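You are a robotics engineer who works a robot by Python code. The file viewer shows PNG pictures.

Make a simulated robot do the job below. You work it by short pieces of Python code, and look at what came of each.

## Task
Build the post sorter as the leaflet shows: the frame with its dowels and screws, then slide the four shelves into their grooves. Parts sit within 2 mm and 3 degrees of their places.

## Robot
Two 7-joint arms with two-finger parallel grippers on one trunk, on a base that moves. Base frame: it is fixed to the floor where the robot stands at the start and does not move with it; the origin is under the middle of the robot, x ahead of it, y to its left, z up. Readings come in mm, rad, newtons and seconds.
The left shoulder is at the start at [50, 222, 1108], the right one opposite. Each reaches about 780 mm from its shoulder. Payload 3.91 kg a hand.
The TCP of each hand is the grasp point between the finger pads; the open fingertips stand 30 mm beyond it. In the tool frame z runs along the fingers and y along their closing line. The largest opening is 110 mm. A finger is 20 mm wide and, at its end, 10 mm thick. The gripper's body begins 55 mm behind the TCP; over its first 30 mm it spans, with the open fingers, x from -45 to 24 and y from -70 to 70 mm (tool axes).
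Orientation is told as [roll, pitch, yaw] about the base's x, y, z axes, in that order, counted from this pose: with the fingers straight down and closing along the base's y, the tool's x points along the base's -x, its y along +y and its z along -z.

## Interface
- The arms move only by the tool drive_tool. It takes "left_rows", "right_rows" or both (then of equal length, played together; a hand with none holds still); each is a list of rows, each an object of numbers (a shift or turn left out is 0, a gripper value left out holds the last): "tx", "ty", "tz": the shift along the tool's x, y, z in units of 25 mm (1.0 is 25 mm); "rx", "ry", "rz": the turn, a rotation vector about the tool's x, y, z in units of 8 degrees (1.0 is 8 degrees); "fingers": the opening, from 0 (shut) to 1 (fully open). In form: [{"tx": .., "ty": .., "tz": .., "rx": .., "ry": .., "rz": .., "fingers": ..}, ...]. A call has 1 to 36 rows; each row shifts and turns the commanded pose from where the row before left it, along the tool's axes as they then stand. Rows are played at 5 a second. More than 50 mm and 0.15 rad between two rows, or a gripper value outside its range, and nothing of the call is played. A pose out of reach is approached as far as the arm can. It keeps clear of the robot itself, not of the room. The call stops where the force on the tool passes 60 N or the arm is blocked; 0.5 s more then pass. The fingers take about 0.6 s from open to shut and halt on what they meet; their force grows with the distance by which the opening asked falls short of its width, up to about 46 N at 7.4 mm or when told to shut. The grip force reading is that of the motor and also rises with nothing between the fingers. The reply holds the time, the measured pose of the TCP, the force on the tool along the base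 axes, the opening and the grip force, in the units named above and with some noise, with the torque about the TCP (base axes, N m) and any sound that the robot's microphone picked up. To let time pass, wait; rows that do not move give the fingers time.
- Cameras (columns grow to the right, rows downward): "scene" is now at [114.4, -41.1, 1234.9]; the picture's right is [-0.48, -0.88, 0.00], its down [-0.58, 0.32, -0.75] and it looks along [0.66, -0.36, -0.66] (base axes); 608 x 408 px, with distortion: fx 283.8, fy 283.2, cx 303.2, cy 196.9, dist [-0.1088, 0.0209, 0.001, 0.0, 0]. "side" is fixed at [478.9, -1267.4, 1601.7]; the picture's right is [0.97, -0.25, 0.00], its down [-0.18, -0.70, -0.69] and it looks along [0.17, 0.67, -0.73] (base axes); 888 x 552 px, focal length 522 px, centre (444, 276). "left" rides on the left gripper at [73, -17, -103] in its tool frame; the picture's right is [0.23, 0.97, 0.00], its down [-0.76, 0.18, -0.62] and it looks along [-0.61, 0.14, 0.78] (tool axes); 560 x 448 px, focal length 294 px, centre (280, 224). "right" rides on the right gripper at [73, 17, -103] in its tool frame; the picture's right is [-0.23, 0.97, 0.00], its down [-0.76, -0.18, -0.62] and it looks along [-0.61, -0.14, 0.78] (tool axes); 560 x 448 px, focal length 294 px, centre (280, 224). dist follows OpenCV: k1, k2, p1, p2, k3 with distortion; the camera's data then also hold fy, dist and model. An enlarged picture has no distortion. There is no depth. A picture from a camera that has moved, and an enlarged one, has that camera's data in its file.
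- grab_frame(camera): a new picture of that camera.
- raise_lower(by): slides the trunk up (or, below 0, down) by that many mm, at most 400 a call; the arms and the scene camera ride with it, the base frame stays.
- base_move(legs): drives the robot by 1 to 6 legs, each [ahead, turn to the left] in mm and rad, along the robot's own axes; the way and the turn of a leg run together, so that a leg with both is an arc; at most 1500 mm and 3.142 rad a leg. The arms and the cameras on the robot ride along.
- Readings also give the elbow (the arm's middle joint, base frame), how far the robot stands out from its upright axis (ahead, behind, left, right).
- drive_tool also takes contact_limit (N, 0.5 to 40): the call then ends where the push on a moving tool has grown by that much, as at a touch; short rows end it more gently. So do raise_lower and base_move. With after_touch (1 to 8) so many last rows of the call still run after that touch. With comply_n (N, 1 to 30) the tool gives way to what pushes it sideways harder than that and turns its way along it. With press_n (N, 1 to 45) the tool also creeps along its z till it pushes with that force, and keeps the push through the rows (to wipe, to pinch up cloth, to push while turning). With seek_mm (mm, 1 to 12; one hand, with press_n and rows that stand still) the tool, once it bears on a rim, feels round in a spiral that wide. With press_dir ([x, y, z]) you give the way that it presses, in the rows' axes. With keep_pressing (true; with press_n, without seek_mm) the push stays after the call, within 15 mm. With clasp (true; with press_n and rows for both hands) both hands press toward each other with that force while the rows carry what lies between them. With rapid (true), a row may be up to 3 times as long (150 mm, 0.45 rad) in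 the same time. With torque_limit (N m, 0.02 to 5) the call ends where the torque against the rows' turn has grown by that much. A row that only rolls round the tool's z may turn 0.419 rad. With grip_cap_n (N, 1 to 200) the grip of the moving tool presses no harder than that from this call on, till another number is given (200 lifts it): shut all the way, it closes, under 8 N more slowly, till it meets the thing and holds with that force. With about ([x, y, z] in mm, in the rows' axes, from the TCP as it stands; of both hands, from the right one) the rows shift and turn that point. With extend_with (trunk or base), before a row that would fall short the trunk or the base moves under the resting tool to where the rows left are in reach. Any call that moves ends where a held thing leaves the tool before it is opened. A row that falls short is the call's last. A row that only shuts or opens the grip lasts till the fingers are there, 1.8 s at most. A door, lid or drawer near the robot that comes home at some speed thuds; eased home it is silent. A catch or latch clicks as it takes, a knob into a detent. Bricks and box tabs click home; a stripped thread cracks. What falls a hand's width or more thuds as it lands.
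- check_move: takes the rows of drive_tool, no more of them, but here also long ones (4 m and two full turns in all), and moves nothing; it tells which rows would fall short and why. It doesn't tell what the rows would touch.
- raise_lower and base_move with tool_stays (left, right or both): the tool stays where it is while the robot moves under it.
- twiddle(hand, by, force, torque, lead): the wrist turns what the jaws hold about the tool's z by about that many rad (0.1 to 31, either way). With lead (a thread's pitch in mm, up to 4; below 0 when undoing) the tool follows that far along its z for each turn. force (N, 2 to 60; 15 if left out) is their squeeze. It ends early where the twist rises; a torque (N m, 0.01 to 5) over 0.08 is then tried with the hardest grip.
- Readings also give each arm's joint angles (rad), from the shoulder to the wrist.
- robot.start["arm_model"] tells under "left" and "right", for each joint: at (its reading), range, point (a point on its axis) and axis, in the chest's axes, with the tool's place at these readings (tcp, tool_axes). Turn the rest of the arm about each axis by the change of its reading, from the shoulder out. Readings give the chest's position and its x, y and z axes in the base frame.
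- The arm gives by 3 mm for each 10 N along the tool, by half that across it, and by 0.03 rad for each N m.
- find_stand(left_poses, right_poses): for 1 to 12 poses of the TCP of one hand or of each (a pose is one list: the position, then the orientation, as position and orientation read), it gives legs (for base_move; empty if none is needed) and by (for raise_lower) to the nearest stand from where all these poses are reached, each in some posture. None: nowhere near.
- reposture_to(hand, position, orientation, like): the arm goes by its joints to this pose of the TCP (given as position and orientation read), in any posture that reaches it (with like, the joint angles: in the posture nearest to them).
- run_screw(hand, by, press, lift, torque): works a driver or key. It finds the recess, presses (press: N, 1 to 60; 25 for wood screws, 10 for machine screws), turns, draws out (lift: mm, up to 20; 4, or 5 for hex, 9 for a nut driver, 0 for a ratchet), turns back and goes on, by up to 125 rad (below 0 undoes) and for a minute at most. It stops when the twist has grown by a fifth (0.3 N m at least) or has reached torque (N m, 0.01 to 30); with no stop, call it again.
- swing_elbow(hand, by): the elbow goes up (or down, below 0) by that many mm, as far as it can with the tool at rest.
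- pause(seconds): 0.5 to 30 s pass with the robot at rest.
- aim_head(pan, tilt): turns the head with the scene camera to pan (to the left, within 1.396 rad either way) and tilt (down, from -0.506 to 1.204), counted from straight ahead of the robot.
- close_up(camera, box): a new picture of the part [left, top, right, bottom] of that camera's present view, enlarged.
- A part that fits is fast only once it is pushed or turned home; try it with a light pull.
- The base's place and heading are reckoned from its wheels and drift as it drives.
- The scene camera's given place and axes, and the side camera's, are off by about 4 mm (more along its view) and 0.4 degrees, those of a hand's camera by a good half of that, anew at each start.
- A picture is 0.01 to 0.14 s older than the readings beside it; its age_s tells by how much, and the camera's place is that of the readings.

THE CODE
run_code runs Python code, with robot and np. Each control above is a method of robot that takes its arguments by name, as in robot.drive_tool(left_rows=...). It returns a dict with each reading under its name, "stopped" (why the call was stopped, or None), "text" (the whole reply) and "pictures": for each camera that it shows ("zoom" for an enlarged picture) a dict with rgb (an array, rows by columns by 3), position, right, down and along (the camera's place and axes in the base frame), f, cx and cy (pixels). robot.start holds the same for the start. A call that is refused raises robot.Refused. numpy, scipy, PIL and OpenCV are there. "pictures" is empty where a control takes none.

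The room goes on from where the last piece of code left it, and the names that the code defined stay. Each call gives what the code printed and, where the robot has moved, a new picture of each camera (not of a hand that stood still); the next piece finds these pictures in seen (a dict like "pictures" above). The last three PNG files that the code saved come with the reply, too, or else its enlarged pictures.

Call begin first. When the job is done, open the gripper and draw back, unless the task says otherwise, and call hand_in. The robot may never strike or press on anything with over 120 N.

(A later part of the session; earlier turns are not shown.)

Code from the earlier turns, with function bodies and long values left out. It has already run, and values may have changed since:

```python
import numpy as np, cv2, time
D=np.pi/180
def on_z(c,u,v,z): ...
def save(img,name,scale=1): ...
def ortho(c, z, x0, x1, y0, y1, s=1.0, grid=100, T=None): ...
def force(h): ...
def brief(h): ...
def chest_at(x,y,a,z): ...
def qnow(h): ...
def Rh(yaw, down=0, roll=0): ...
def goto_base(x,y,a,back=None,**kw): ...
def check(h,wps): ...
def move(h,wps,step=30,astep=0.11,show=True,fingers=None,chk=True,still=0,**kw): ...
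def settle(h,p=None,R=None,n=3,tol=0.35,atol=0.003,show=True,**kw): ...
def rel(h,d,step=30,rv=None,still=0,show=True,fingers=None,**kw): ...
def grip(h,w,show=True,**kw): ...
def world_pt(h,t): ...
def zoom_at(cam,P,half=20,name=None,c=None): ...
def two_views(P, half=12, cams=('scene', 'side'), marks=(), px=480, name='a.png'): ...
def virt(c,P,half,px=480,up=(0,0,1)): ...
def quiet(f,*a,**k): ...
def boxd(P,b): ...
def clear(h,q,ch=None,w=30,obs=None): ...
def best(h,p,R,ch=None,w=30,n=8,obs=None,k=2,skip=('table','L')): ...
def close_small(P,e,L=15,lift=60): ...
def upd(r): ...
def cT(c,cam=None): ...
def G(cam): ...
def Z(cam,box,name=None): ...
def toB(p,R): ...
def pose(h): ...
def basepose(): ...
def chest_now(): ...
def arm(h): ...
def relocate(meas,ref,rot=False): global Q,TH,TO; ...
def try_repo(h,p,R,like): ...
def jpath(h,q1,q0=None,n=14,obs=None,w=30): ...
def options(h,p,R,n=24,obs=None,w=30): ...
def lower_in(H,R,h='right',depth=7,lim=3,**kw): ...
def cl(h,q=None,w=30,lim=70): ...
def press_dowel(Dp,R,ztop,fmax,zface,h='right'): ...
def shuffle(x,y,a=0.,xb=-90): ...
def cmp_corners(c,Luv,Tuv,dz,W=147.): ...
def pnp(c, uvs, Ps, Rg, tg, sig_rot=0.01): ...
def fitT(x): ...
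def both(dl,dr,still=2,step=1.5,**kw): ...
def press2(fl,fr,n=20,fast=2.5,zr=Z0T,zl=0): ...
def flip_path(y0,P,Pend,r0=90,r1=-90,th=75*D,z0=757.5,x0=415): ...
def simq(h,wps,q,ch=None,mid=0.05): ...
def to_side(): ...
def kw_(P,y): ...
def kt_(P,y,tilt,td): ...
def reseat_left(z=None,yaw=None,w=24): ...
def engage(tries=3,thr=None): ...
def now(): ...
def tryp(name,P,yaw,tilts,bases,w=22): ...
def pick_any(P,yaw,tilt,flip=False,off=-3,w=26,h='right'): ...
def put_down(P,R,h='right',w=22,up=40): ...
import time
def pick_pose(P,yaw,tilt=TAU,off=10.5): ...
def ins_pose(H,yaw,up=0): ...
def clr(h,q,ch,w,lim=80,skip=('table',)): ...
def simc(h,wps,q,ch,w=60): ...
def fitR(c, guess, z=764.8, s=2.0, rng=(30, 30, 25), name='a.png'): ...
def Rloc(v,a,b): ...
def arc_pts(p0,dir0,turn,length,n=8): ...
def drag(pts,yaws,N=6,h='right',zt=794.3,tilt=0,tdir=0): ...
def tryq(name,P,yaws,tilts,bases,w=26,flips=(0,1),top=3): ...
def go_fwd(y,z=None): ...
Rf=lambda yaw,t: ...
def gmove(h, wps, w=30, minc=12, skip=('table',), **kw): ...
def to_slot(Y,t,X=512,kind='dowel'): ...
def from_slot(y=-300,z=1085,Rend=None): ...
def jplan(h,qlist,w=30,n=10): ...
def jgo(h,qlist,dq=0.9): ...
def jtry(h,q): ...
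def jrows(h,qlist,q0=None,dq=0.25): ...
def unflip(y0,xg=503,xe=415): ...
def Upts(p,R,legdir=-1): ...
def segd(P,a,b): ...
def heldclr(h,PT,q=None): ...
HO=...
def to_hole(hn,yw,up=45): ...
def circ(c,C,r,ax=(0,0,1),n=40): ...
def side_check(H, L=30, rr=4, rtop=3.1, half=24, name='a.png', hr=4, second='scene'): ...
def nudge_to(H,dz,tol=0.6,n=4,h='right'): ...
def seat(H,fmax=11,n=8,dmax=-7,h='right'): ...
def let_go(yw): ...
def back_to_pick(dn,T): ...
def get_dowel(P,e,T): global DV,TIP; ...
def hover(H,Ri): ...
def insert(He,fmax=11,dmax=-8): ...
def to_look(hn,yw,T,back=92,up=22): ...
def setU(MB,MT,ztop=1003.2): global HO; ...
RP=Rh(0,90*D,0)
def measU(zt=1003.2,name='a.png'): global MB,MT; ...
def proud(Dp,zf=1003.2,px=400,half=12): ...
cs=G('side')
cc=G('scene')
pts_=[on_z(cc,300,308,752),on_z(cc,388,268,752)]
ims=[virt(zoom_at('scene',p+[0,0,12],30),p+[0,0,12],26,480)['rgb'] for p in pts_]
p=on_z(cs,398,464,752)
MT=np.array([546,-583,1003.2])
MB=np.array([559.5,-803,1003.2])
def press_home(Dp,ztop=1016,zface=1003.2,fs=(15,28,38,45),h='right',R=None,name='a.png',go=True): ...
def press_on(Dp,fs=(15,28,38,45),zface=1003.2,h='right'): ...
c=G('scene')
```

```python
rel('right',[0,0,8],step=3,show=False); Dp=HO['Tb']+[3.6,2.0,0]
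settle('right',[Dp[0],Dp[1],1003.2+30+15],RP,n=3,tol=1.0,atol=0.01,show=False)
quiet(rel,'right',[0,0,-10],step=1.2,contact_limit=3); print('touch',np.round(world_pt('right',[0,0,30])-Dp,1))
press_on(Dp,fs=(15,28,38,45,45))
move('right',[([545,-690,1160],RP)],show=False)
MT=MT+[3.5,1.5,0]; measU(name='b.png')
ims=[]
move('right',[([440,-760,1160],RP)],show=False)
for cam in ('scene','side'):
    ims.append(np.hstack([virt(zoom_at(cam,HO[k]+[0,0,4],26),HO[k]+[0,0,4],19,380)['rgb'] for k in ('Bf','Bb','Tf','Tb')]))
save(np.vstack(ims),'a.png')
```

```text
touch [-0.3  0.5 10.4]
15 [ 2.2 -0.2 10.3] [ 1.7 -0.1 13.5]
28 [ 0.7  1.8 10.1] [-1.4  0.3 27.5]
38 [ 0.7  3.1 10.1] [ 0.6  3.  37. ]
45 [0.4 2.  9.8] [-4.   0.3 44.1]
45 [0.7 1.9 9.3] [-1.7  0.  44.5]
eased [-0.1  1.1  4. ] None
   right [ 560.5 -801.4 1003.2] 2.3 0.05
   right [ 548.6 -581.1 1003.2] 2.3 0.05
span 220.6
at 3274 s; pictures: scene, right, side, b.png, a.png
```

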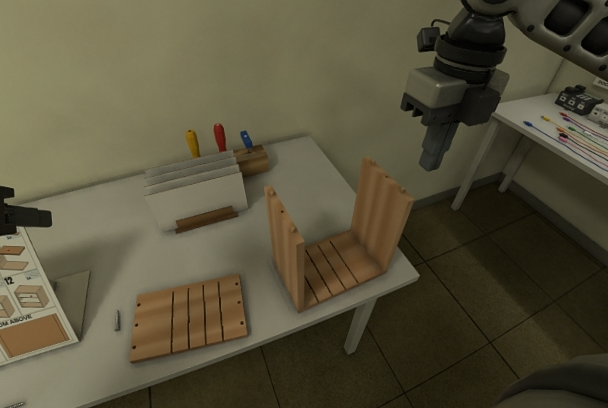

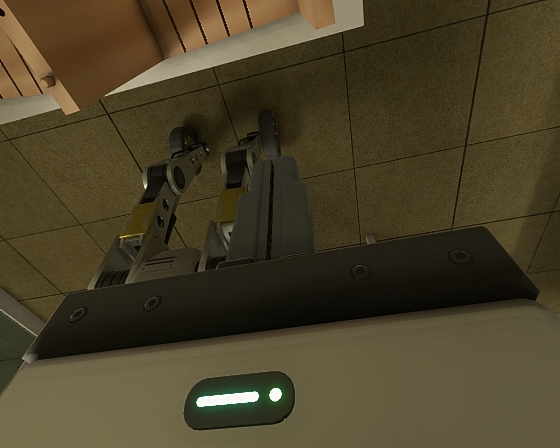

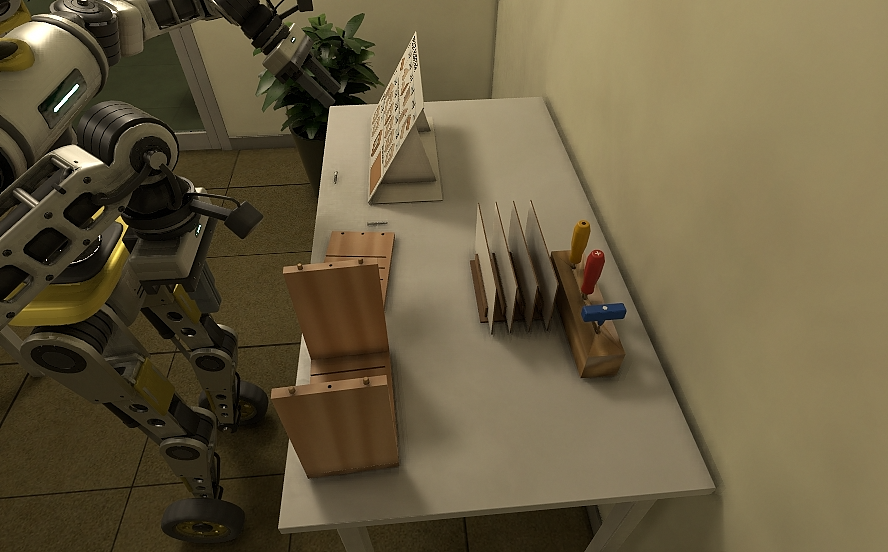

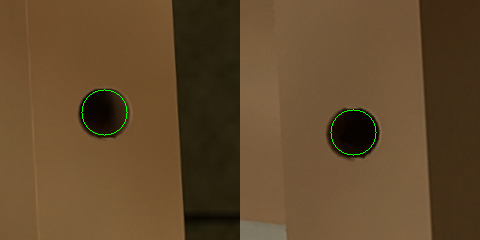

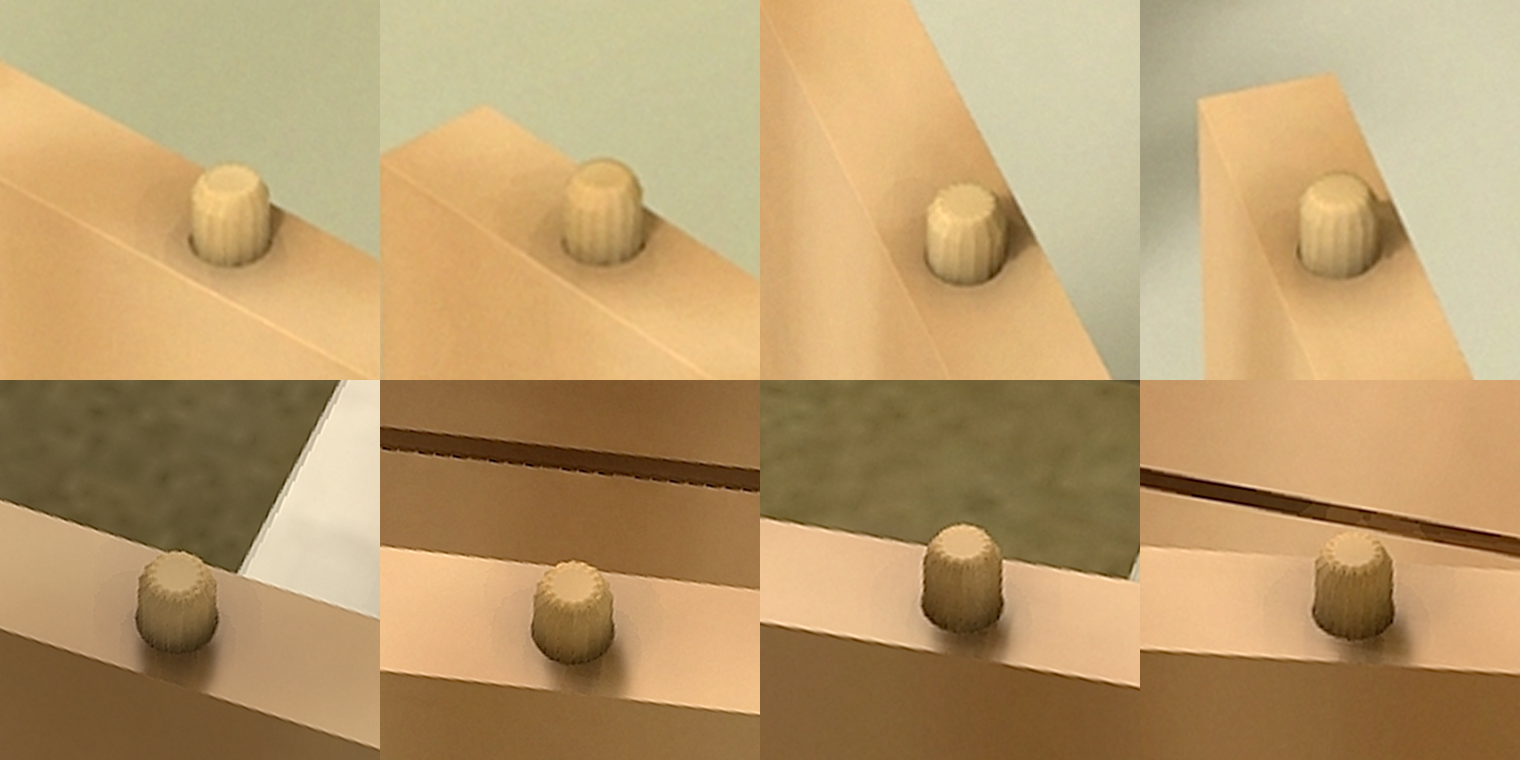

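```python
gmove('right',[([390,-790,1170],RP)],w=0)
r=upd(robot.raise_lower(by=float(1125-chest_now()[0][2]))); print(chest_now()[0],cl('right',w=0),cl('left',w=45))
r=upd(robot.aim_head(pan=0.1,tilt=0.85))
vR=fitR(G('scene'),(553,-353,-97),rng=(15,15,6),name='a.png')
RL=Rh(0,78*D,0)
wps=[([600,-340,930],Rh(0,65*D,0)),([655,-360,840],RL),([655,-360,787],RL),([548,-360,787],RL)]
simc('left',wps,qnow('left'),None,w=100); print(check('left',wps)['text'])
```

```text
right p=[391.1, -789.0, 1168.0] z=[0.001, 0.0, -1.0] x=[1.0, 0.0, 0.001] F=[0.4, -0.0, 0.4] T=[-0.01, 0.02, -0.02] w=0.0 g=0.0 [ 1.68  1.43 -1.23  2.22  1.86 -1.91 -2.34] {}
[  97.76 -451.57 1124.3 ] {} {}
R [ 550.  -353.   -96.7] corners [[609.0, -479.0], [463.0, -462.0], [491.0, -227.0], [637.0, -244.0]]
  [ 600 -340  930] [ 1.36  0.65 -1.39  1.87  1.02 -1.52 -1.92] 0.0 0.24 {} elb [ 405.  -75. 1076.]
  [ 655 -360  840] [ 1.3   0.41 -1.48  1.32  1.17 -1.37 -2.18] 0.0 0.54 {} elb [ 430. -140. 1051.]
  [ 655 -360  787] [ 1.23  0.38 -1.52  1.23  1.12 -1.27 -2.19] 0.0 0.69 {'rack': 78} elb [ 426. -149. 1030.]
  [ 548 -360  787] [ 1.16  0.57 -1.56  1.75  0.99 -1.37 -1.86] 0.0 0.64 {} elb [ 400.  -96. 1020.]
every row is in reach
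at 3278 s; pictures: scene, right, left, side, a.png
```

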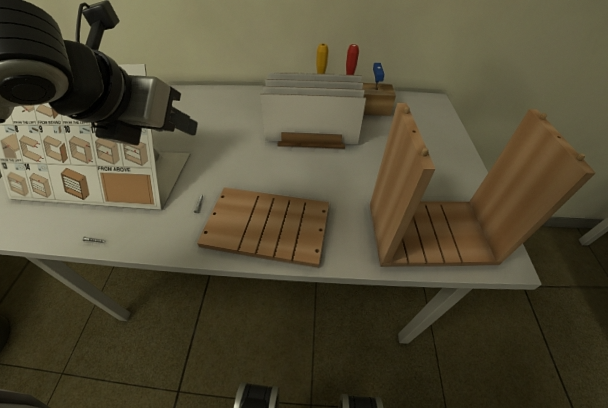

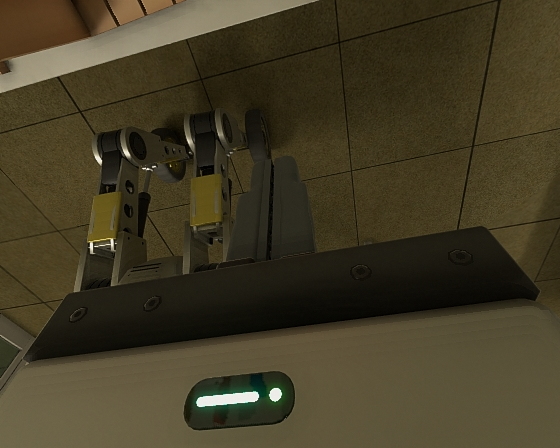

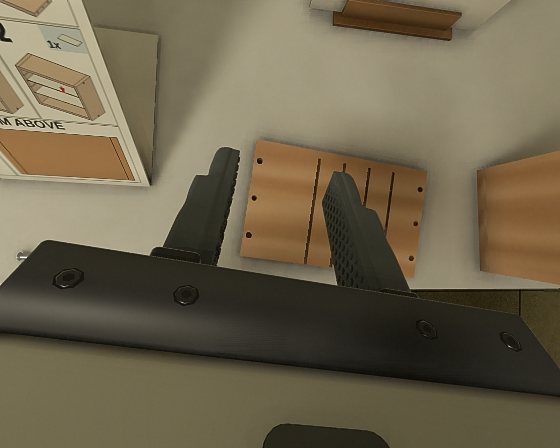

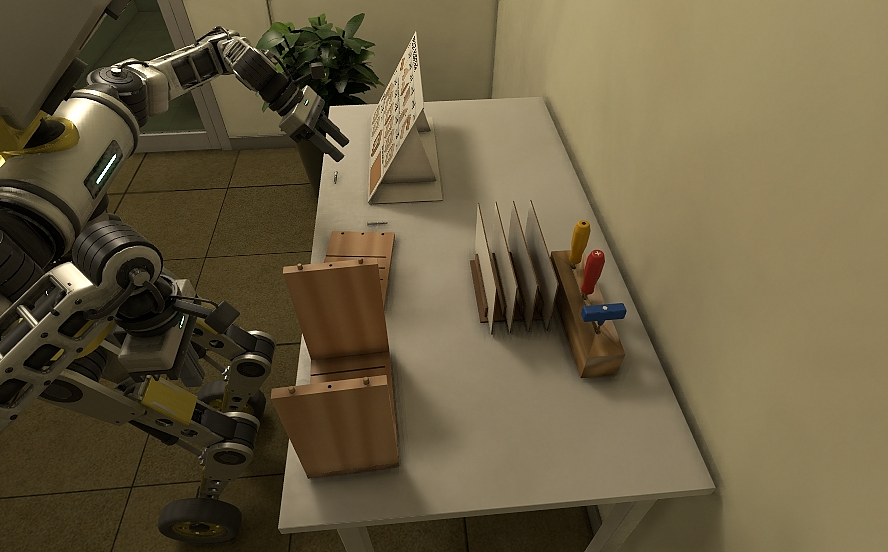

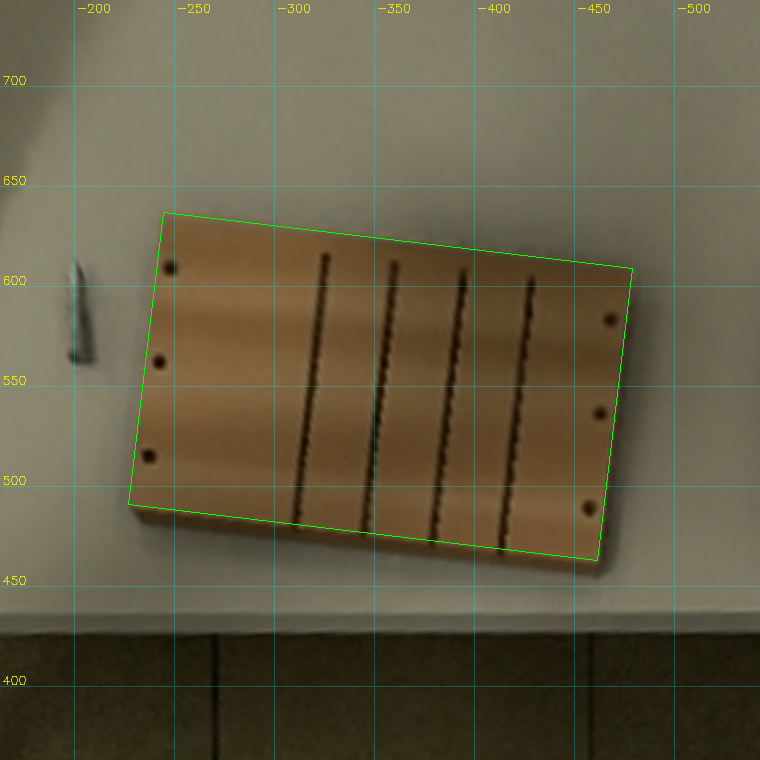

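```python
gmove('left',wps[:2],w=100,fingers=100/110)
r=move('left',[([655,-360,800],RL)],step=8,show=False); r=move('left',[([655,-360,786.5],RL)],step=2,contact_limit=3)
r=move('left',[([563,-358,786.5],RL)],step=4,contact_limit=8)
r=upd(robot.aim_head(pan=0.1,tilt=0.95))
c=G('scene'); vR=fitR(c,(480,-356,-90),rng=(15,15,6),name='a.png'); save(ortho(c,750,400,520,-600,-150,2,20),'b.png')
```

```text
left p=[655.0, -359.0, 839.1] z=[0.207, -0.002, -0.978] x=[0.978, -0.004, 0.207] F=[1.4, 0.3, -0.5] T=[-0.01, 0.01, 0.02] w=100.0 g=0.1 [ 1.18  0.39 -1.26  1.32  1.02 -1.48 -2.24] {}
left p=[653.7, -360.7, 787.0] z=[0.205, -0.002, -0.979] x=[0.979, 0.0, 0.205] F=[-0.1, -0.0, 0.4] T=[-0.02, -0.0, 0.01] w=100.0 g=0.0
left p=[563.1, -355.8, 786.4] z=[0.207, -0.002, -0.978] x=[0.978, 0.0, 0.207] F=[1.8, 0.2, 1.2] T=[-0.01, -0.0, 0.04] w=100.0 g=0.0
R [ 479.5 -356.5  -90. ] corners [[553.0, -474.0], [406.0, -474.0], [406.0, -238.0], [553.0, -238.0]]
at 3290 s; pictures: scene, left, side, a.png, b.png
```

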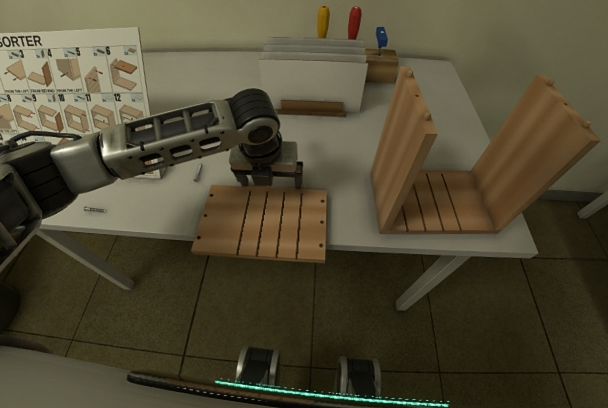

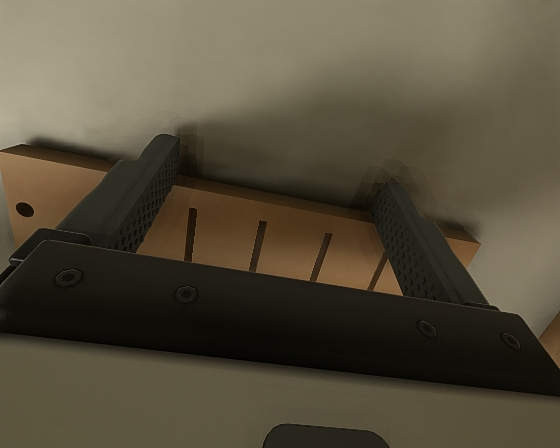

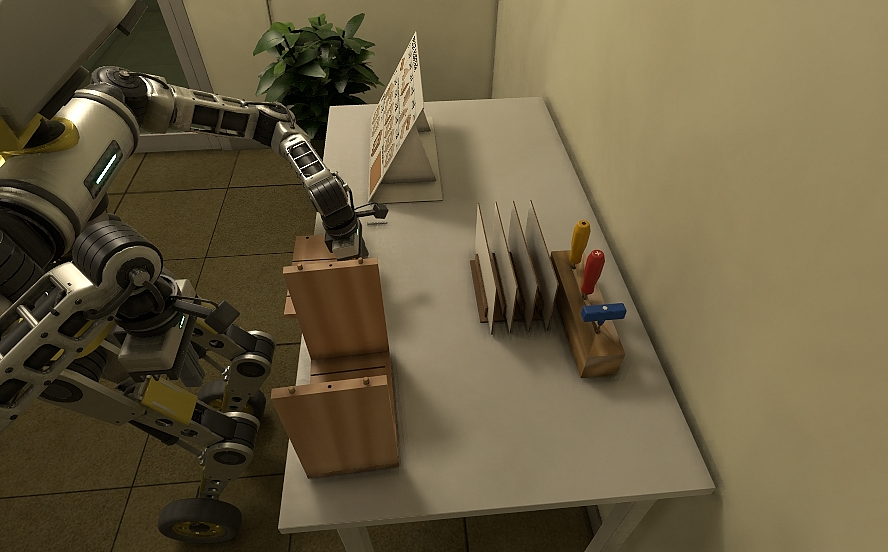

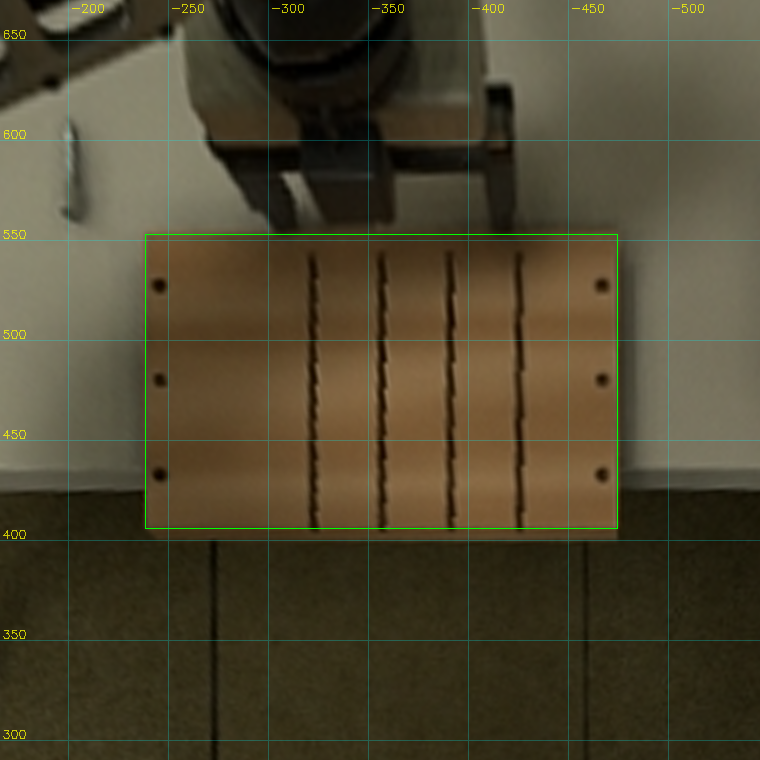

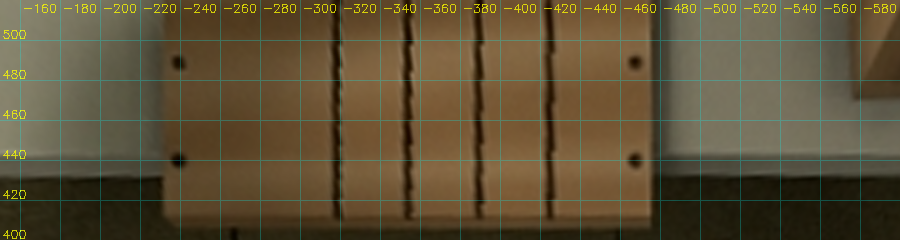

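```python
r=move('left',[([548,-357,786.5],RL)],step=3,contact_limit=8)
rel('left',[8,0,4],step=4,show=False); rel('left',[0,0,70],step=15)
c=G('scene'); vR=fitR(c,(465,-356,-90),rng=(10,10,4),name='a.png')
UC=(MB+MT)/2; uyaw=np.degrees(np.arctan2(-(MT-MB)[0],(MT-MB)[1])); print(UC,uyaw)
t0=time.time()
for by in (-452,-560):
    ch=chest_at(-30,by,0,1125); print('pick',by,best('left',np.array([412,-356,757.5]),Rh(0,0,90*D),ch,w=40,n=10,k=4))
    ch=chest_at(80,by,0,1200); Rr=Rh(uyaw*D,0,-90*D); print('place',best('left',UC+[-58,-3,15],Rr,ch,w=15,n=10,k=4,skip=()))
print(time.time()-t0)
```

```text
left p=[548.7, -359.7, 786.7] z=[0.216, 0.0, -0.976] x=[0.976, 0.0, 0.216] F=[1.4, -0.2, 2.8] T=[0.02, -0.04, 0.01] w=100.0 g=0.1
left p=[556.4, -359.2, 860.4] z=[0.216, 0.001, -0.976] x=[0.976, 0.002, 0.216] F=[-0.6, -0.3, 0.6] T=[-0.01, -0.03, -0.01] w=100.0 g=0.1
R [ 465.5 -357.2  -89.8] corners [[539.0, -475.0], [392.0, -476.0], [391.0, -240.0], [538.0, -239.0]]
[ 554.55 -691.25 1003.2 ] 3.091955435784593
pick -452 [([-0.04, 0.28, -0.8, 1.59, 1.54, 0.81, 0.28], 0.68, {'table': 7}), ([0.79, 0.44, -1.97, 1.59, -0.87, -1.58, -2.58], 0.42, {'table': 7}), ([-0.27, -0.1, -0.31, 1.59, -2.31, -0.38, -2.55], 0.3, {'table': 7})]
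place []
pick -560 [([-0.1, 0.55, -0.69, 1.68, 1.57, 0.74, 0.48], 0.83, {'table': 7}), ([-0.28, 0.24, -0.3, 1.68, 1.13, 0.39, 0.62], 0.65, {'table': 7}), ([-0.3, 0.16, -0.21, 1.68, -2.2, -0.32, -2.39], 0.57, {'table': 7}), ([0.69, 0.76, -1.83, 1.68, -1.06, -1.4, -2.47], 0.53, {'table': 7})]
place [([0.53, -0.23, -1.37, 1.55, -1.07, -1.56, -0.28], 0.17, {'T': 64, 'B': 65}), ([0.32, -0.29, -1.2, 1.55, 1.86, 1.35, 2.78], 0.11, {'T': 64, 'B': 65})]
3.3419506549835205
at 3294 s; pictures: scene, left, side, a.png
```

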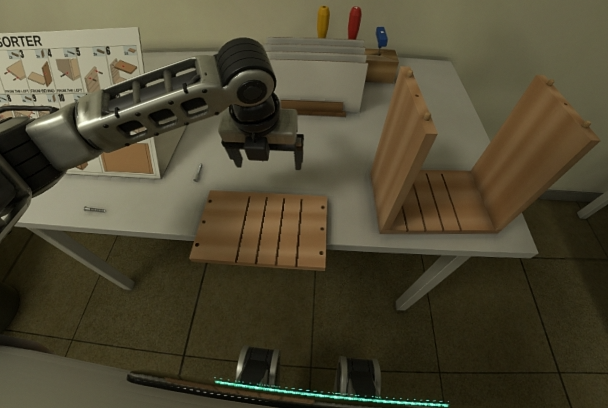

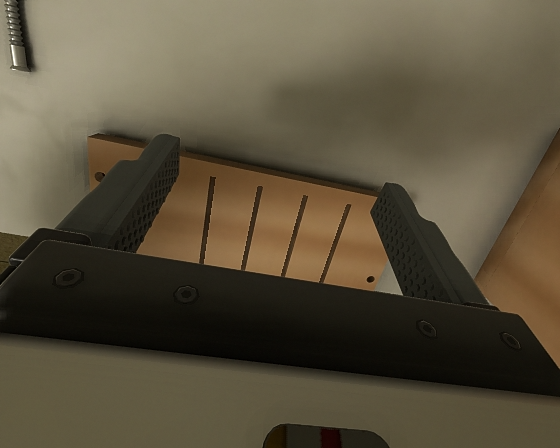

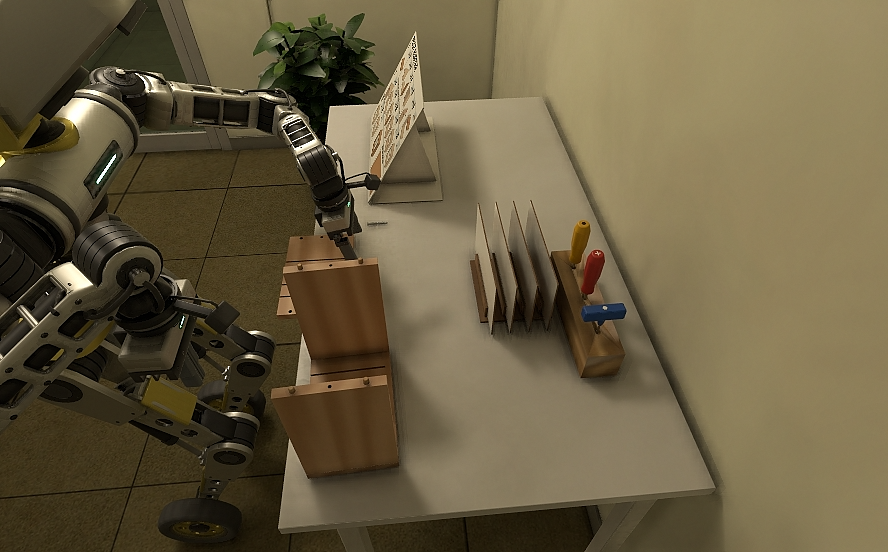

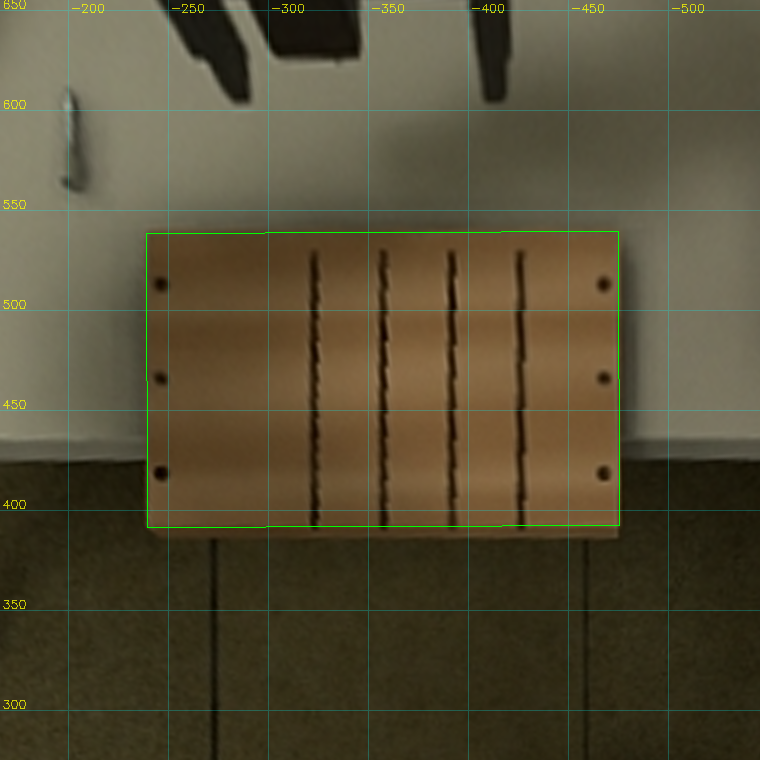

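```python
gmove('left',[([520,-300,960],Rh(0,65*D,0)),([500,-240,1010],Rh(0,55*D,0))],w=100,fingers=40/110)
r=upd(robot.raise_lower(by=float(1190-chest_now()[0][2])))
r=upd(robot.base_move(legs=[[-150,0]])); print(r['stopped'],np.round(basepose(),2))
r=goto_base(-45,-720,0.,back=False)
r=upd(robot.aim_head(pan=0.15,tilt=0.75))
print(brief('left'),np.round(qnow('left'),2)); print(brief('right'),np.round(qnow('right'),2))
c=G('scene'); vR=fitR(c,(465,-356,-90),rng=(24,24,4),name='a.png'); save(ortho(c,750,400,520,-920,-150,1.5,20),'b.png')
```

```text
left p=[499.8, -239.4, 1011.0] z=[0.572, -0.001, -0.82] x=[0.82, -0.002, 0.572] F=[-0.2, 0.4, -0.6] T=[0.01, 0.0, 0.0] w=40.2 g=0.0 [ 1.21  1.12 -0.99  2.44  1.08 -1.67 -1.93] {}
None [ -53.04 -449.31   -0.03]
legs [[0.0, -1.508], [270.805, 0.0], [0.0, 1.541]]
stopped None base [ -35.   -721.84    0.03]
left p=[351.1, -486.0, 1075.9] z=[0.573, 0.034, -0.819] x=[0.817, 0.048, 0.575] F=[0.8, -0.2, 0.7] T=[0.01, -0.07, 0.0] w=40.2 g=0.0 [ 1.24  1.12 -1.    2.44  1.09 -1.66 -1.93]
right p=[274.6, -1041.2, 1115.0] z=[0.001, 0.0, -1.0] x=[0.998, 0.059, 0.001] F=[-0.1, -0.0, -0.4] T=[0.01, 0.01, 0.0] w=0.0 g=0.0 [ 1.72  1.43 -1.27  2.21  1.87 -1.91 -2.34]
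R [ 467.7 -360.8  -89.7] corners [[542.0, -478.0], [395.0, -479.0], [394.0, -243.0], [541.0, -242.0]]
at 3310 s; pictures: scene, right, left, side, a.png, b.png
```

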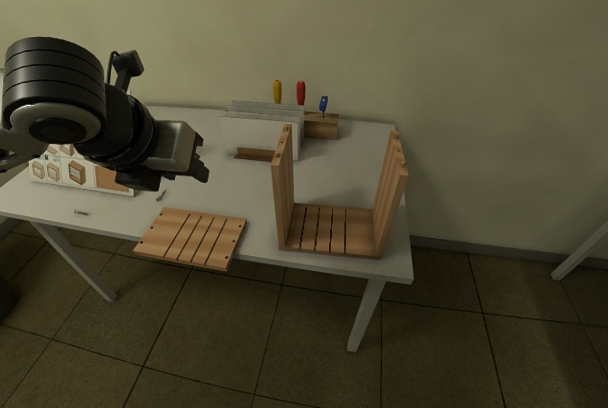

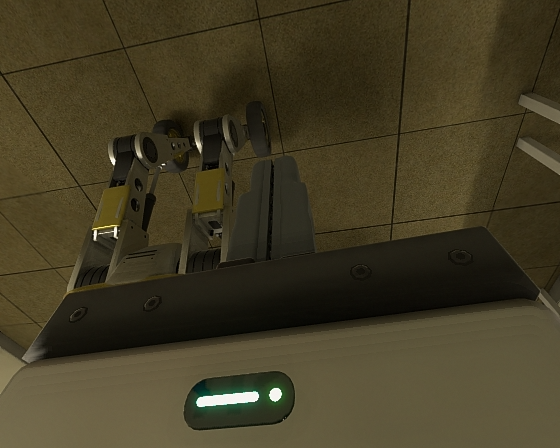

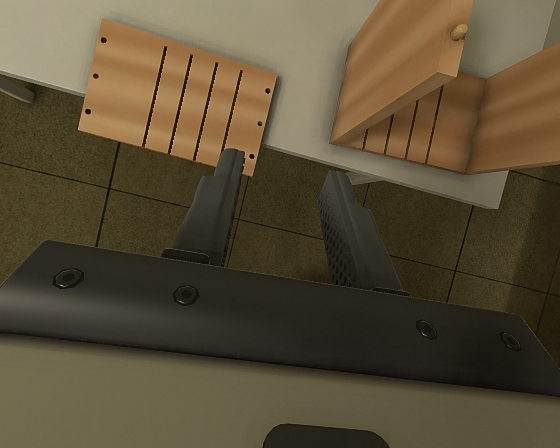

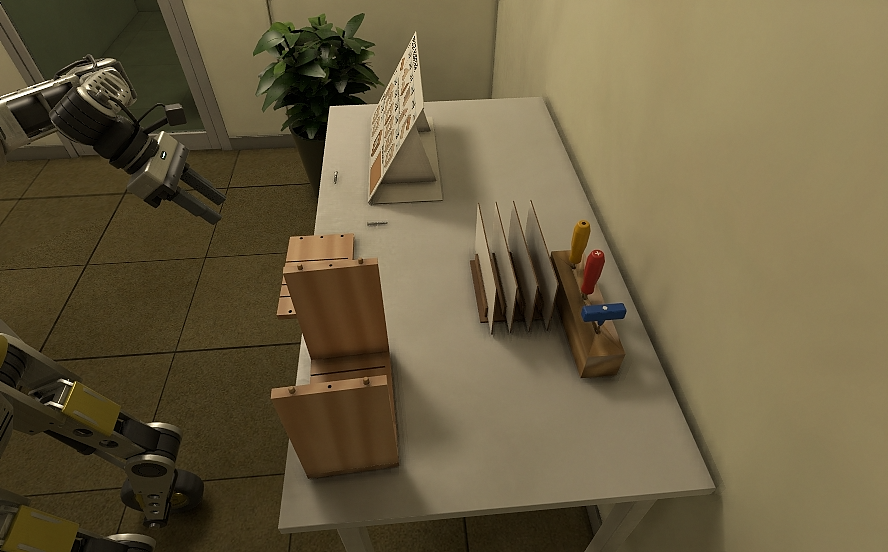

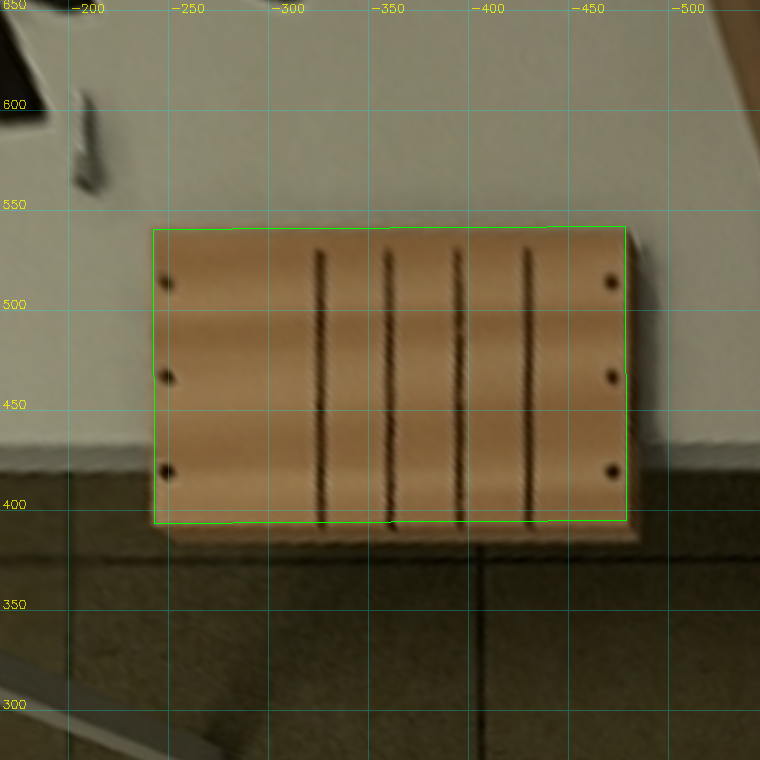

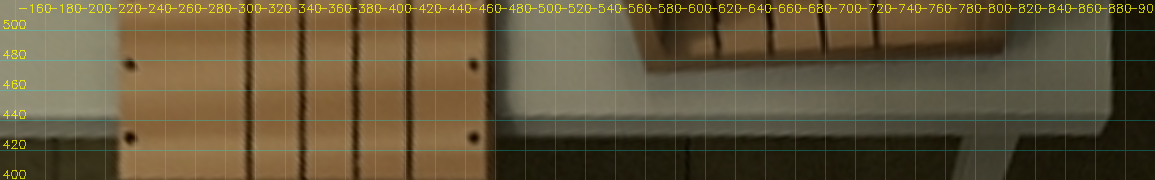

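```python
relocate([[467.7,-360.8]],[[466,-357.5]])
YR=-357.5; RA=Rh(0,0,90*D); RB=Rh(0,0,-90*D)
pre=[([350,-420,960],Rh(0,35*D,35*D)),([350,-370,830],Rh(0,8*D,80*D)),([350,YR,757.5],RA),([413,YR,757.5],RA)]
post=[([413,YR,800],RA),([430,YR,950],RA),([440,YR,990],Rh(0,0,0)),([440,YR,1000],RB),([470,-450,1060],RB),([496,-694,1060],RB),([496,-694,1018],RB)]
simc('left',pre+post,qnow('left'),None,w=40); print(check('left',pre+post)['text'])
```

```text
angle 0.0
shift [-1.7  3.3] TO [-20.3   0.2   0. ] base [ -36.7  -718.54    0.02]
  [ 350 -420  960] [ 0.7   1.49 -1.24  2.45  0.08 -0.94 -2.27] 6.9 0.0 {} elb [  30. -199. 1159.]
  [ 350 -370  830] [ 0.36  1.22 -1.46  1.84 -1.24 -1.05 -2.11] 0.0 0.13 {} elb [  43. -222. 1075.]
  [ 350. -358.  758.] [ 0.29  0.96 -1.47  1.38 -1.49 -1.2  -2.01] 0.0 0.81 {} elb [  54. -262. 1009.]
  [ 413. -358.  758.] [ 0.4   0.87 -1.45  1.23 -1.48 -1.07 -1.97] 0.0 0.87 {} elb [  82. -279.  998.]
  [ 413. -358.  800.] [ 0.42  0.99 -1.42  1.45 -1.41 -1.04 -2.08] 0.0 0.92 {} elb [  75. -255. 1025.]
  [ 430. -358.  950.] [ 0.62  1.32 -1.37  1.95 -1.07 -0.9  -2.38] 0.0 0.56 {} elb [  55. -210. 1114.]
  [ 440. -358.  990.] [ 0.47  1.36 -1.09  2.03 -0.95 -0.8  -0.94] 0.0 0.49 {} elb [  42. -207. 1121.]
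  [ 440. -358. 1000.] [ 0.34  1.36 -0.92  2.05 -0.91 -0.77  0.58] 0.0 0.46 {} elb [  35. -207. 1118.]
  [ 470 -450 1060] [ 0.58  1.11 -0.93  2.18 -0.48 -0.91  0.01] 0.0 0.34 {} elb [  89. -234. 1071.]
  [ 496 -694 1060] [ 0.76  0.25 -1.13  1.86 -0.64 -1.29 -0.34] 0.0 0.34 {'T': 68, 'B': 69} elb [ 211. -434.  981.]
  [ 496 -694 1018] [ 0.7   0.26 -1.18  1.78 -0.73 -1.24 -0.23] 0.0 0.66 {'T': 59, 'B': 69} elb [ 197. -432.  969.]
left hand would fall short: row 1, 2 (row 1: joint 4 at its end (1 is at the shoulder); short by 11.0 mm and 0.07 rad; another posture of the arm reaches the last pose; with extend_with the robot looks for a place from which the rows are in reach)
at 3310 s; pictures: scene, side
```

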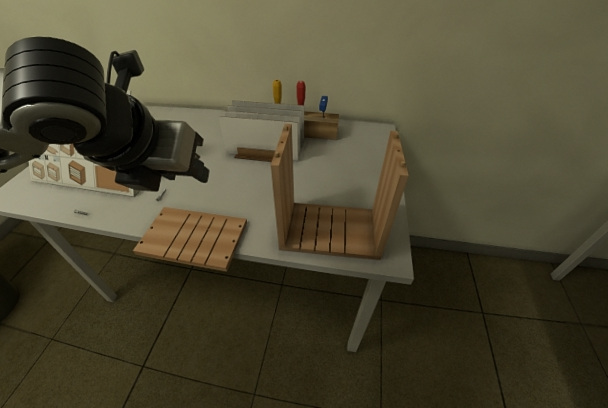

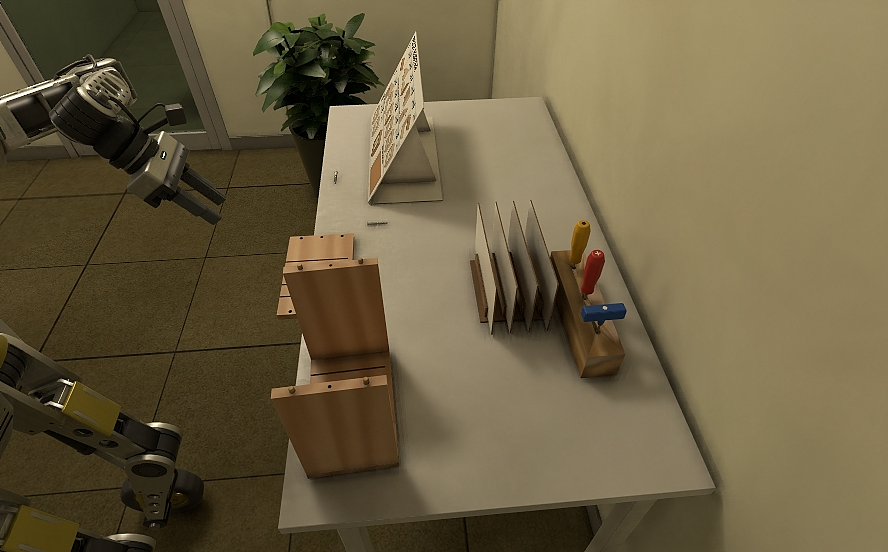

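```python
pre=[([410,-400,1000],Rh(0,42*D,20*D)),([385,-365,890],Rh(0,15*D,70*D)),([345,YR,800],RA),([345,YR,757.5],RA)]
gmove('left',pre,w=40,fingers=38/110)
c=G('left'); save(c,'a.png')
```

```text
left p=[345.3, -356.8, 756.8] z=[1.0, -0.005, -0.005] x=[-0.005, -1.0, 0.005] F=[-0.7, -0.2, -0.3] T=[-0.02, 0.03, -0.01] w=37.9 g=0.1 [ 0.34  0.97 -1.57  1.39 -1.46 -1.24 -2.  ] {}
at 3317 s; pictures: scene, left, side, a.png
```

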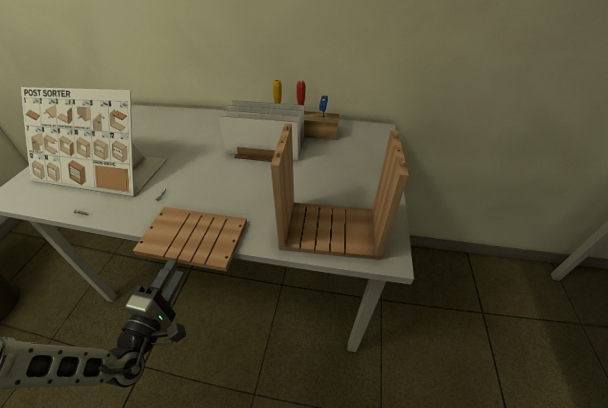

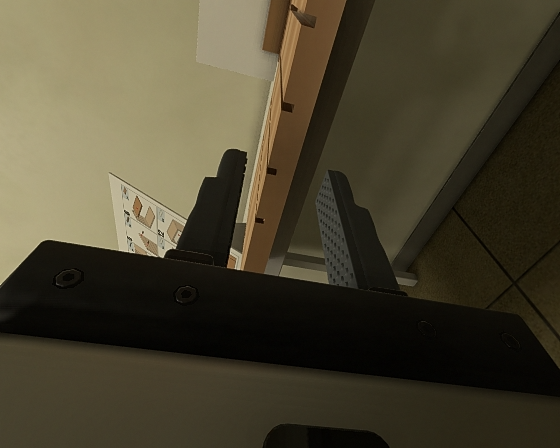

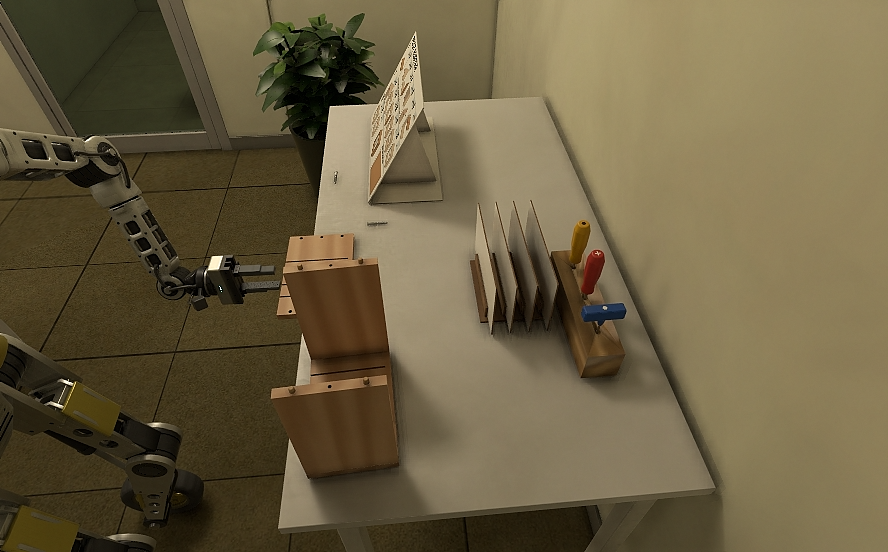

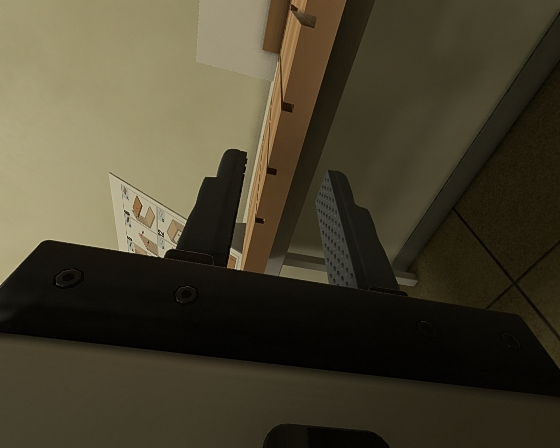

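```python
move('left',[([400,YR,757.8],RA)],step=8,show=False)
r=move('left',[([414.5,YR,757.8],RA)],step=1.5,contact_limit=2.5)
settle('left',[min(414,pose('left')[0][0]),YR,757.6],RA,n=2,tol=0.9,atol=0.006)
grip('left',0); rel('left',[0,0,10],step=2,still=2); rel('left',[0,0,40],step=10,still=2)
c=G('scene'); vR=fitR(c,(466,-357,-90),z=pose('left')[0][2]+7.4,rng=(10,10,4),name='a.png')
```

```text
STOP stopped in row 10 (left hand): the force on the tool changed by as much as was asked; the commanded pose now lies on the row's line, as far along as the tool got
left p=[411.1, -357.5, 758.0] z=[1.0, 0.002, -0.002] x=[0.002, -1.0, 0.0] F=[-1.6, 0.1, 0.6] T=[0.02, 0.0, 0.01] w=37.9 g=0.0
settled 0 err [ 0.  -0.  -0.4] 0.0027
left p=[412.2, -358.3, 757.2] z=[1.0, 0.002, -0.002] x=[0.002, -1.0, 0.0] F=[-0.2, 0.2, -0.3] T=[0.01, 0.1, 0.01] w=15.0 g=46.1
left p=[411.9, -356.2, 766.9] z=[1.0, -0.001, -0.009] x=[-0.001, -1.0, 0.001] F=[-0.5, -0.3, -3.9] T=[-0.0, 0.2, -0.03] w=15.0 g=45.3
left p=[412.1, -358.7, 807.6] z=[1.0, -0.001, -0.009] x=[-0.001, -1.0, 0.003] F=[-0.3, 0.0, -3.4] T=[-0.05, 0.15, 0.02] w=15.0 g=46.4
R [ 466.  -359.5  -90. ] corners [[539.0, -478.0], [392.0, -477.0], [392.0, -241.0], [539.0, -242.0]]
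at 3325 s; pictures: scene, left, side, a.png
```

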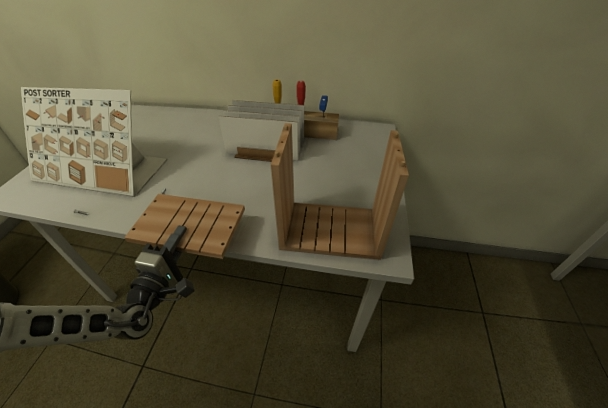

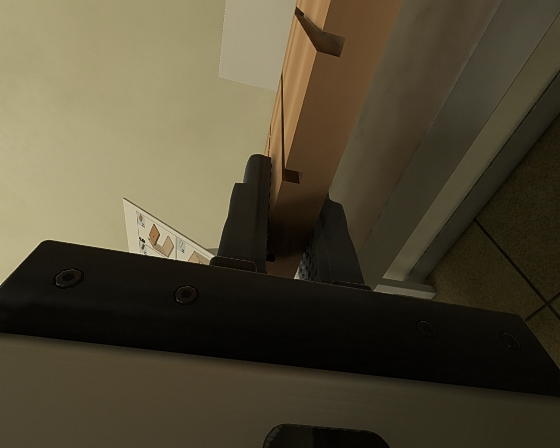

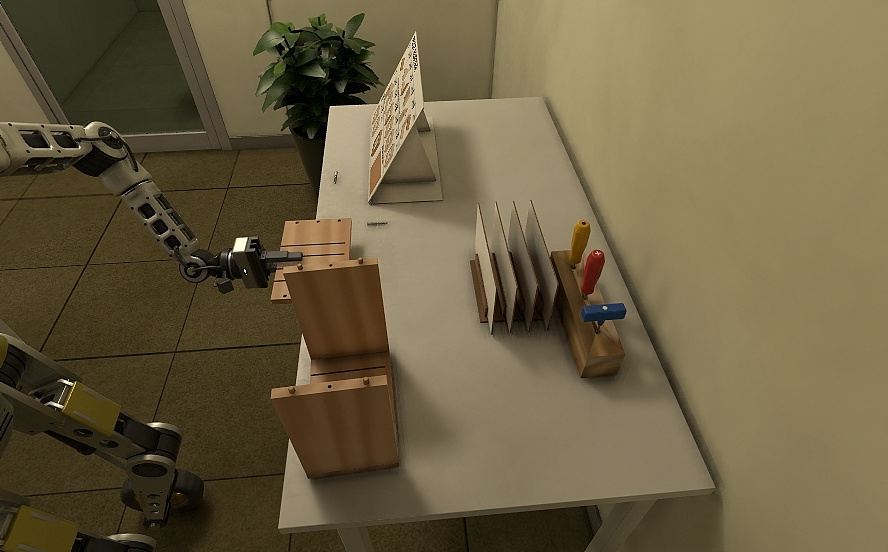

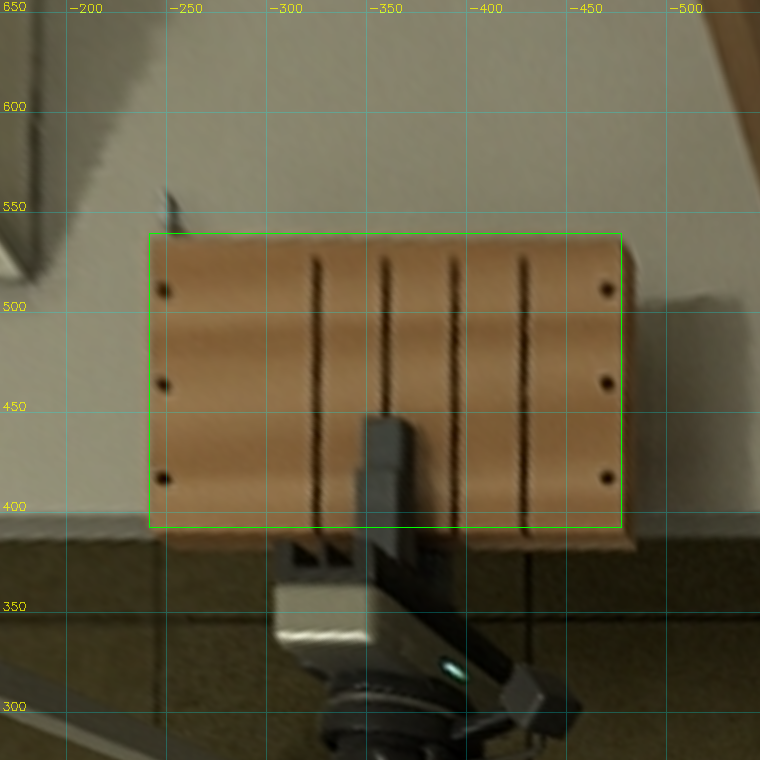

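```python
p,R=pose('left'); RC=R.T@(np.array([466,-359.3,p[2]])-p); print('R centre in tool',RC.round(1))
move('left',[([430,YR,950],RA),([440,YR,990],Rh(0,0,45*D)),([440,YR,1000],Rh(0,0,0)),([440,YR,1000],Rh(0,0,-45*D)),([440,YR,1010],RB)],step=15,astep=0.08); print(np.round(qnow('left'),2))
r=upd(robot.base_move(legs=[[95,0],[0,-0.025]])); print(r['stopped'],np.round(basepose(),3),brief('left'))
r=upd(robot.aim_head(pan=0.05,tilt=0.6))
print(brief('right'))
```

```text
R centre in tool [ 0.5 -0.5 53.9]
left p=[438.5, -357.5, 1011.1] z=[1.0, -0.0, 0.003] x=[0.0, 1.0, 0.008] F=[0.4, 1.0, -2.6] T=[0.02, 0.21, 0.02] w=15.0 g=46.2
[ 0.44  1.4  -1.02  2.08 -0.89 -0.78  0.59]
None [  52.72 -718.56    0.  ] left p=[543.7, -366.2, 1010.5] z=[1.0, -0.026, 0.004] x=[0.026, 1.0, 0.011] F=[-0.4, 0.2, -3.9] T=[0.0, 0.21, 0.03] w=15.0 g=46.1
right p=[360.7, -1043.6, 1115.7] z=[-0.001, -0.0, -1.0] x=[0.999, 0.034, -0.001] F=[0.1, 0.2, 0.1] T=[0.01, -0.04, 0.01] w=0.0 g=0.0
at 3339 s; pictures: scene, right, left, side
```

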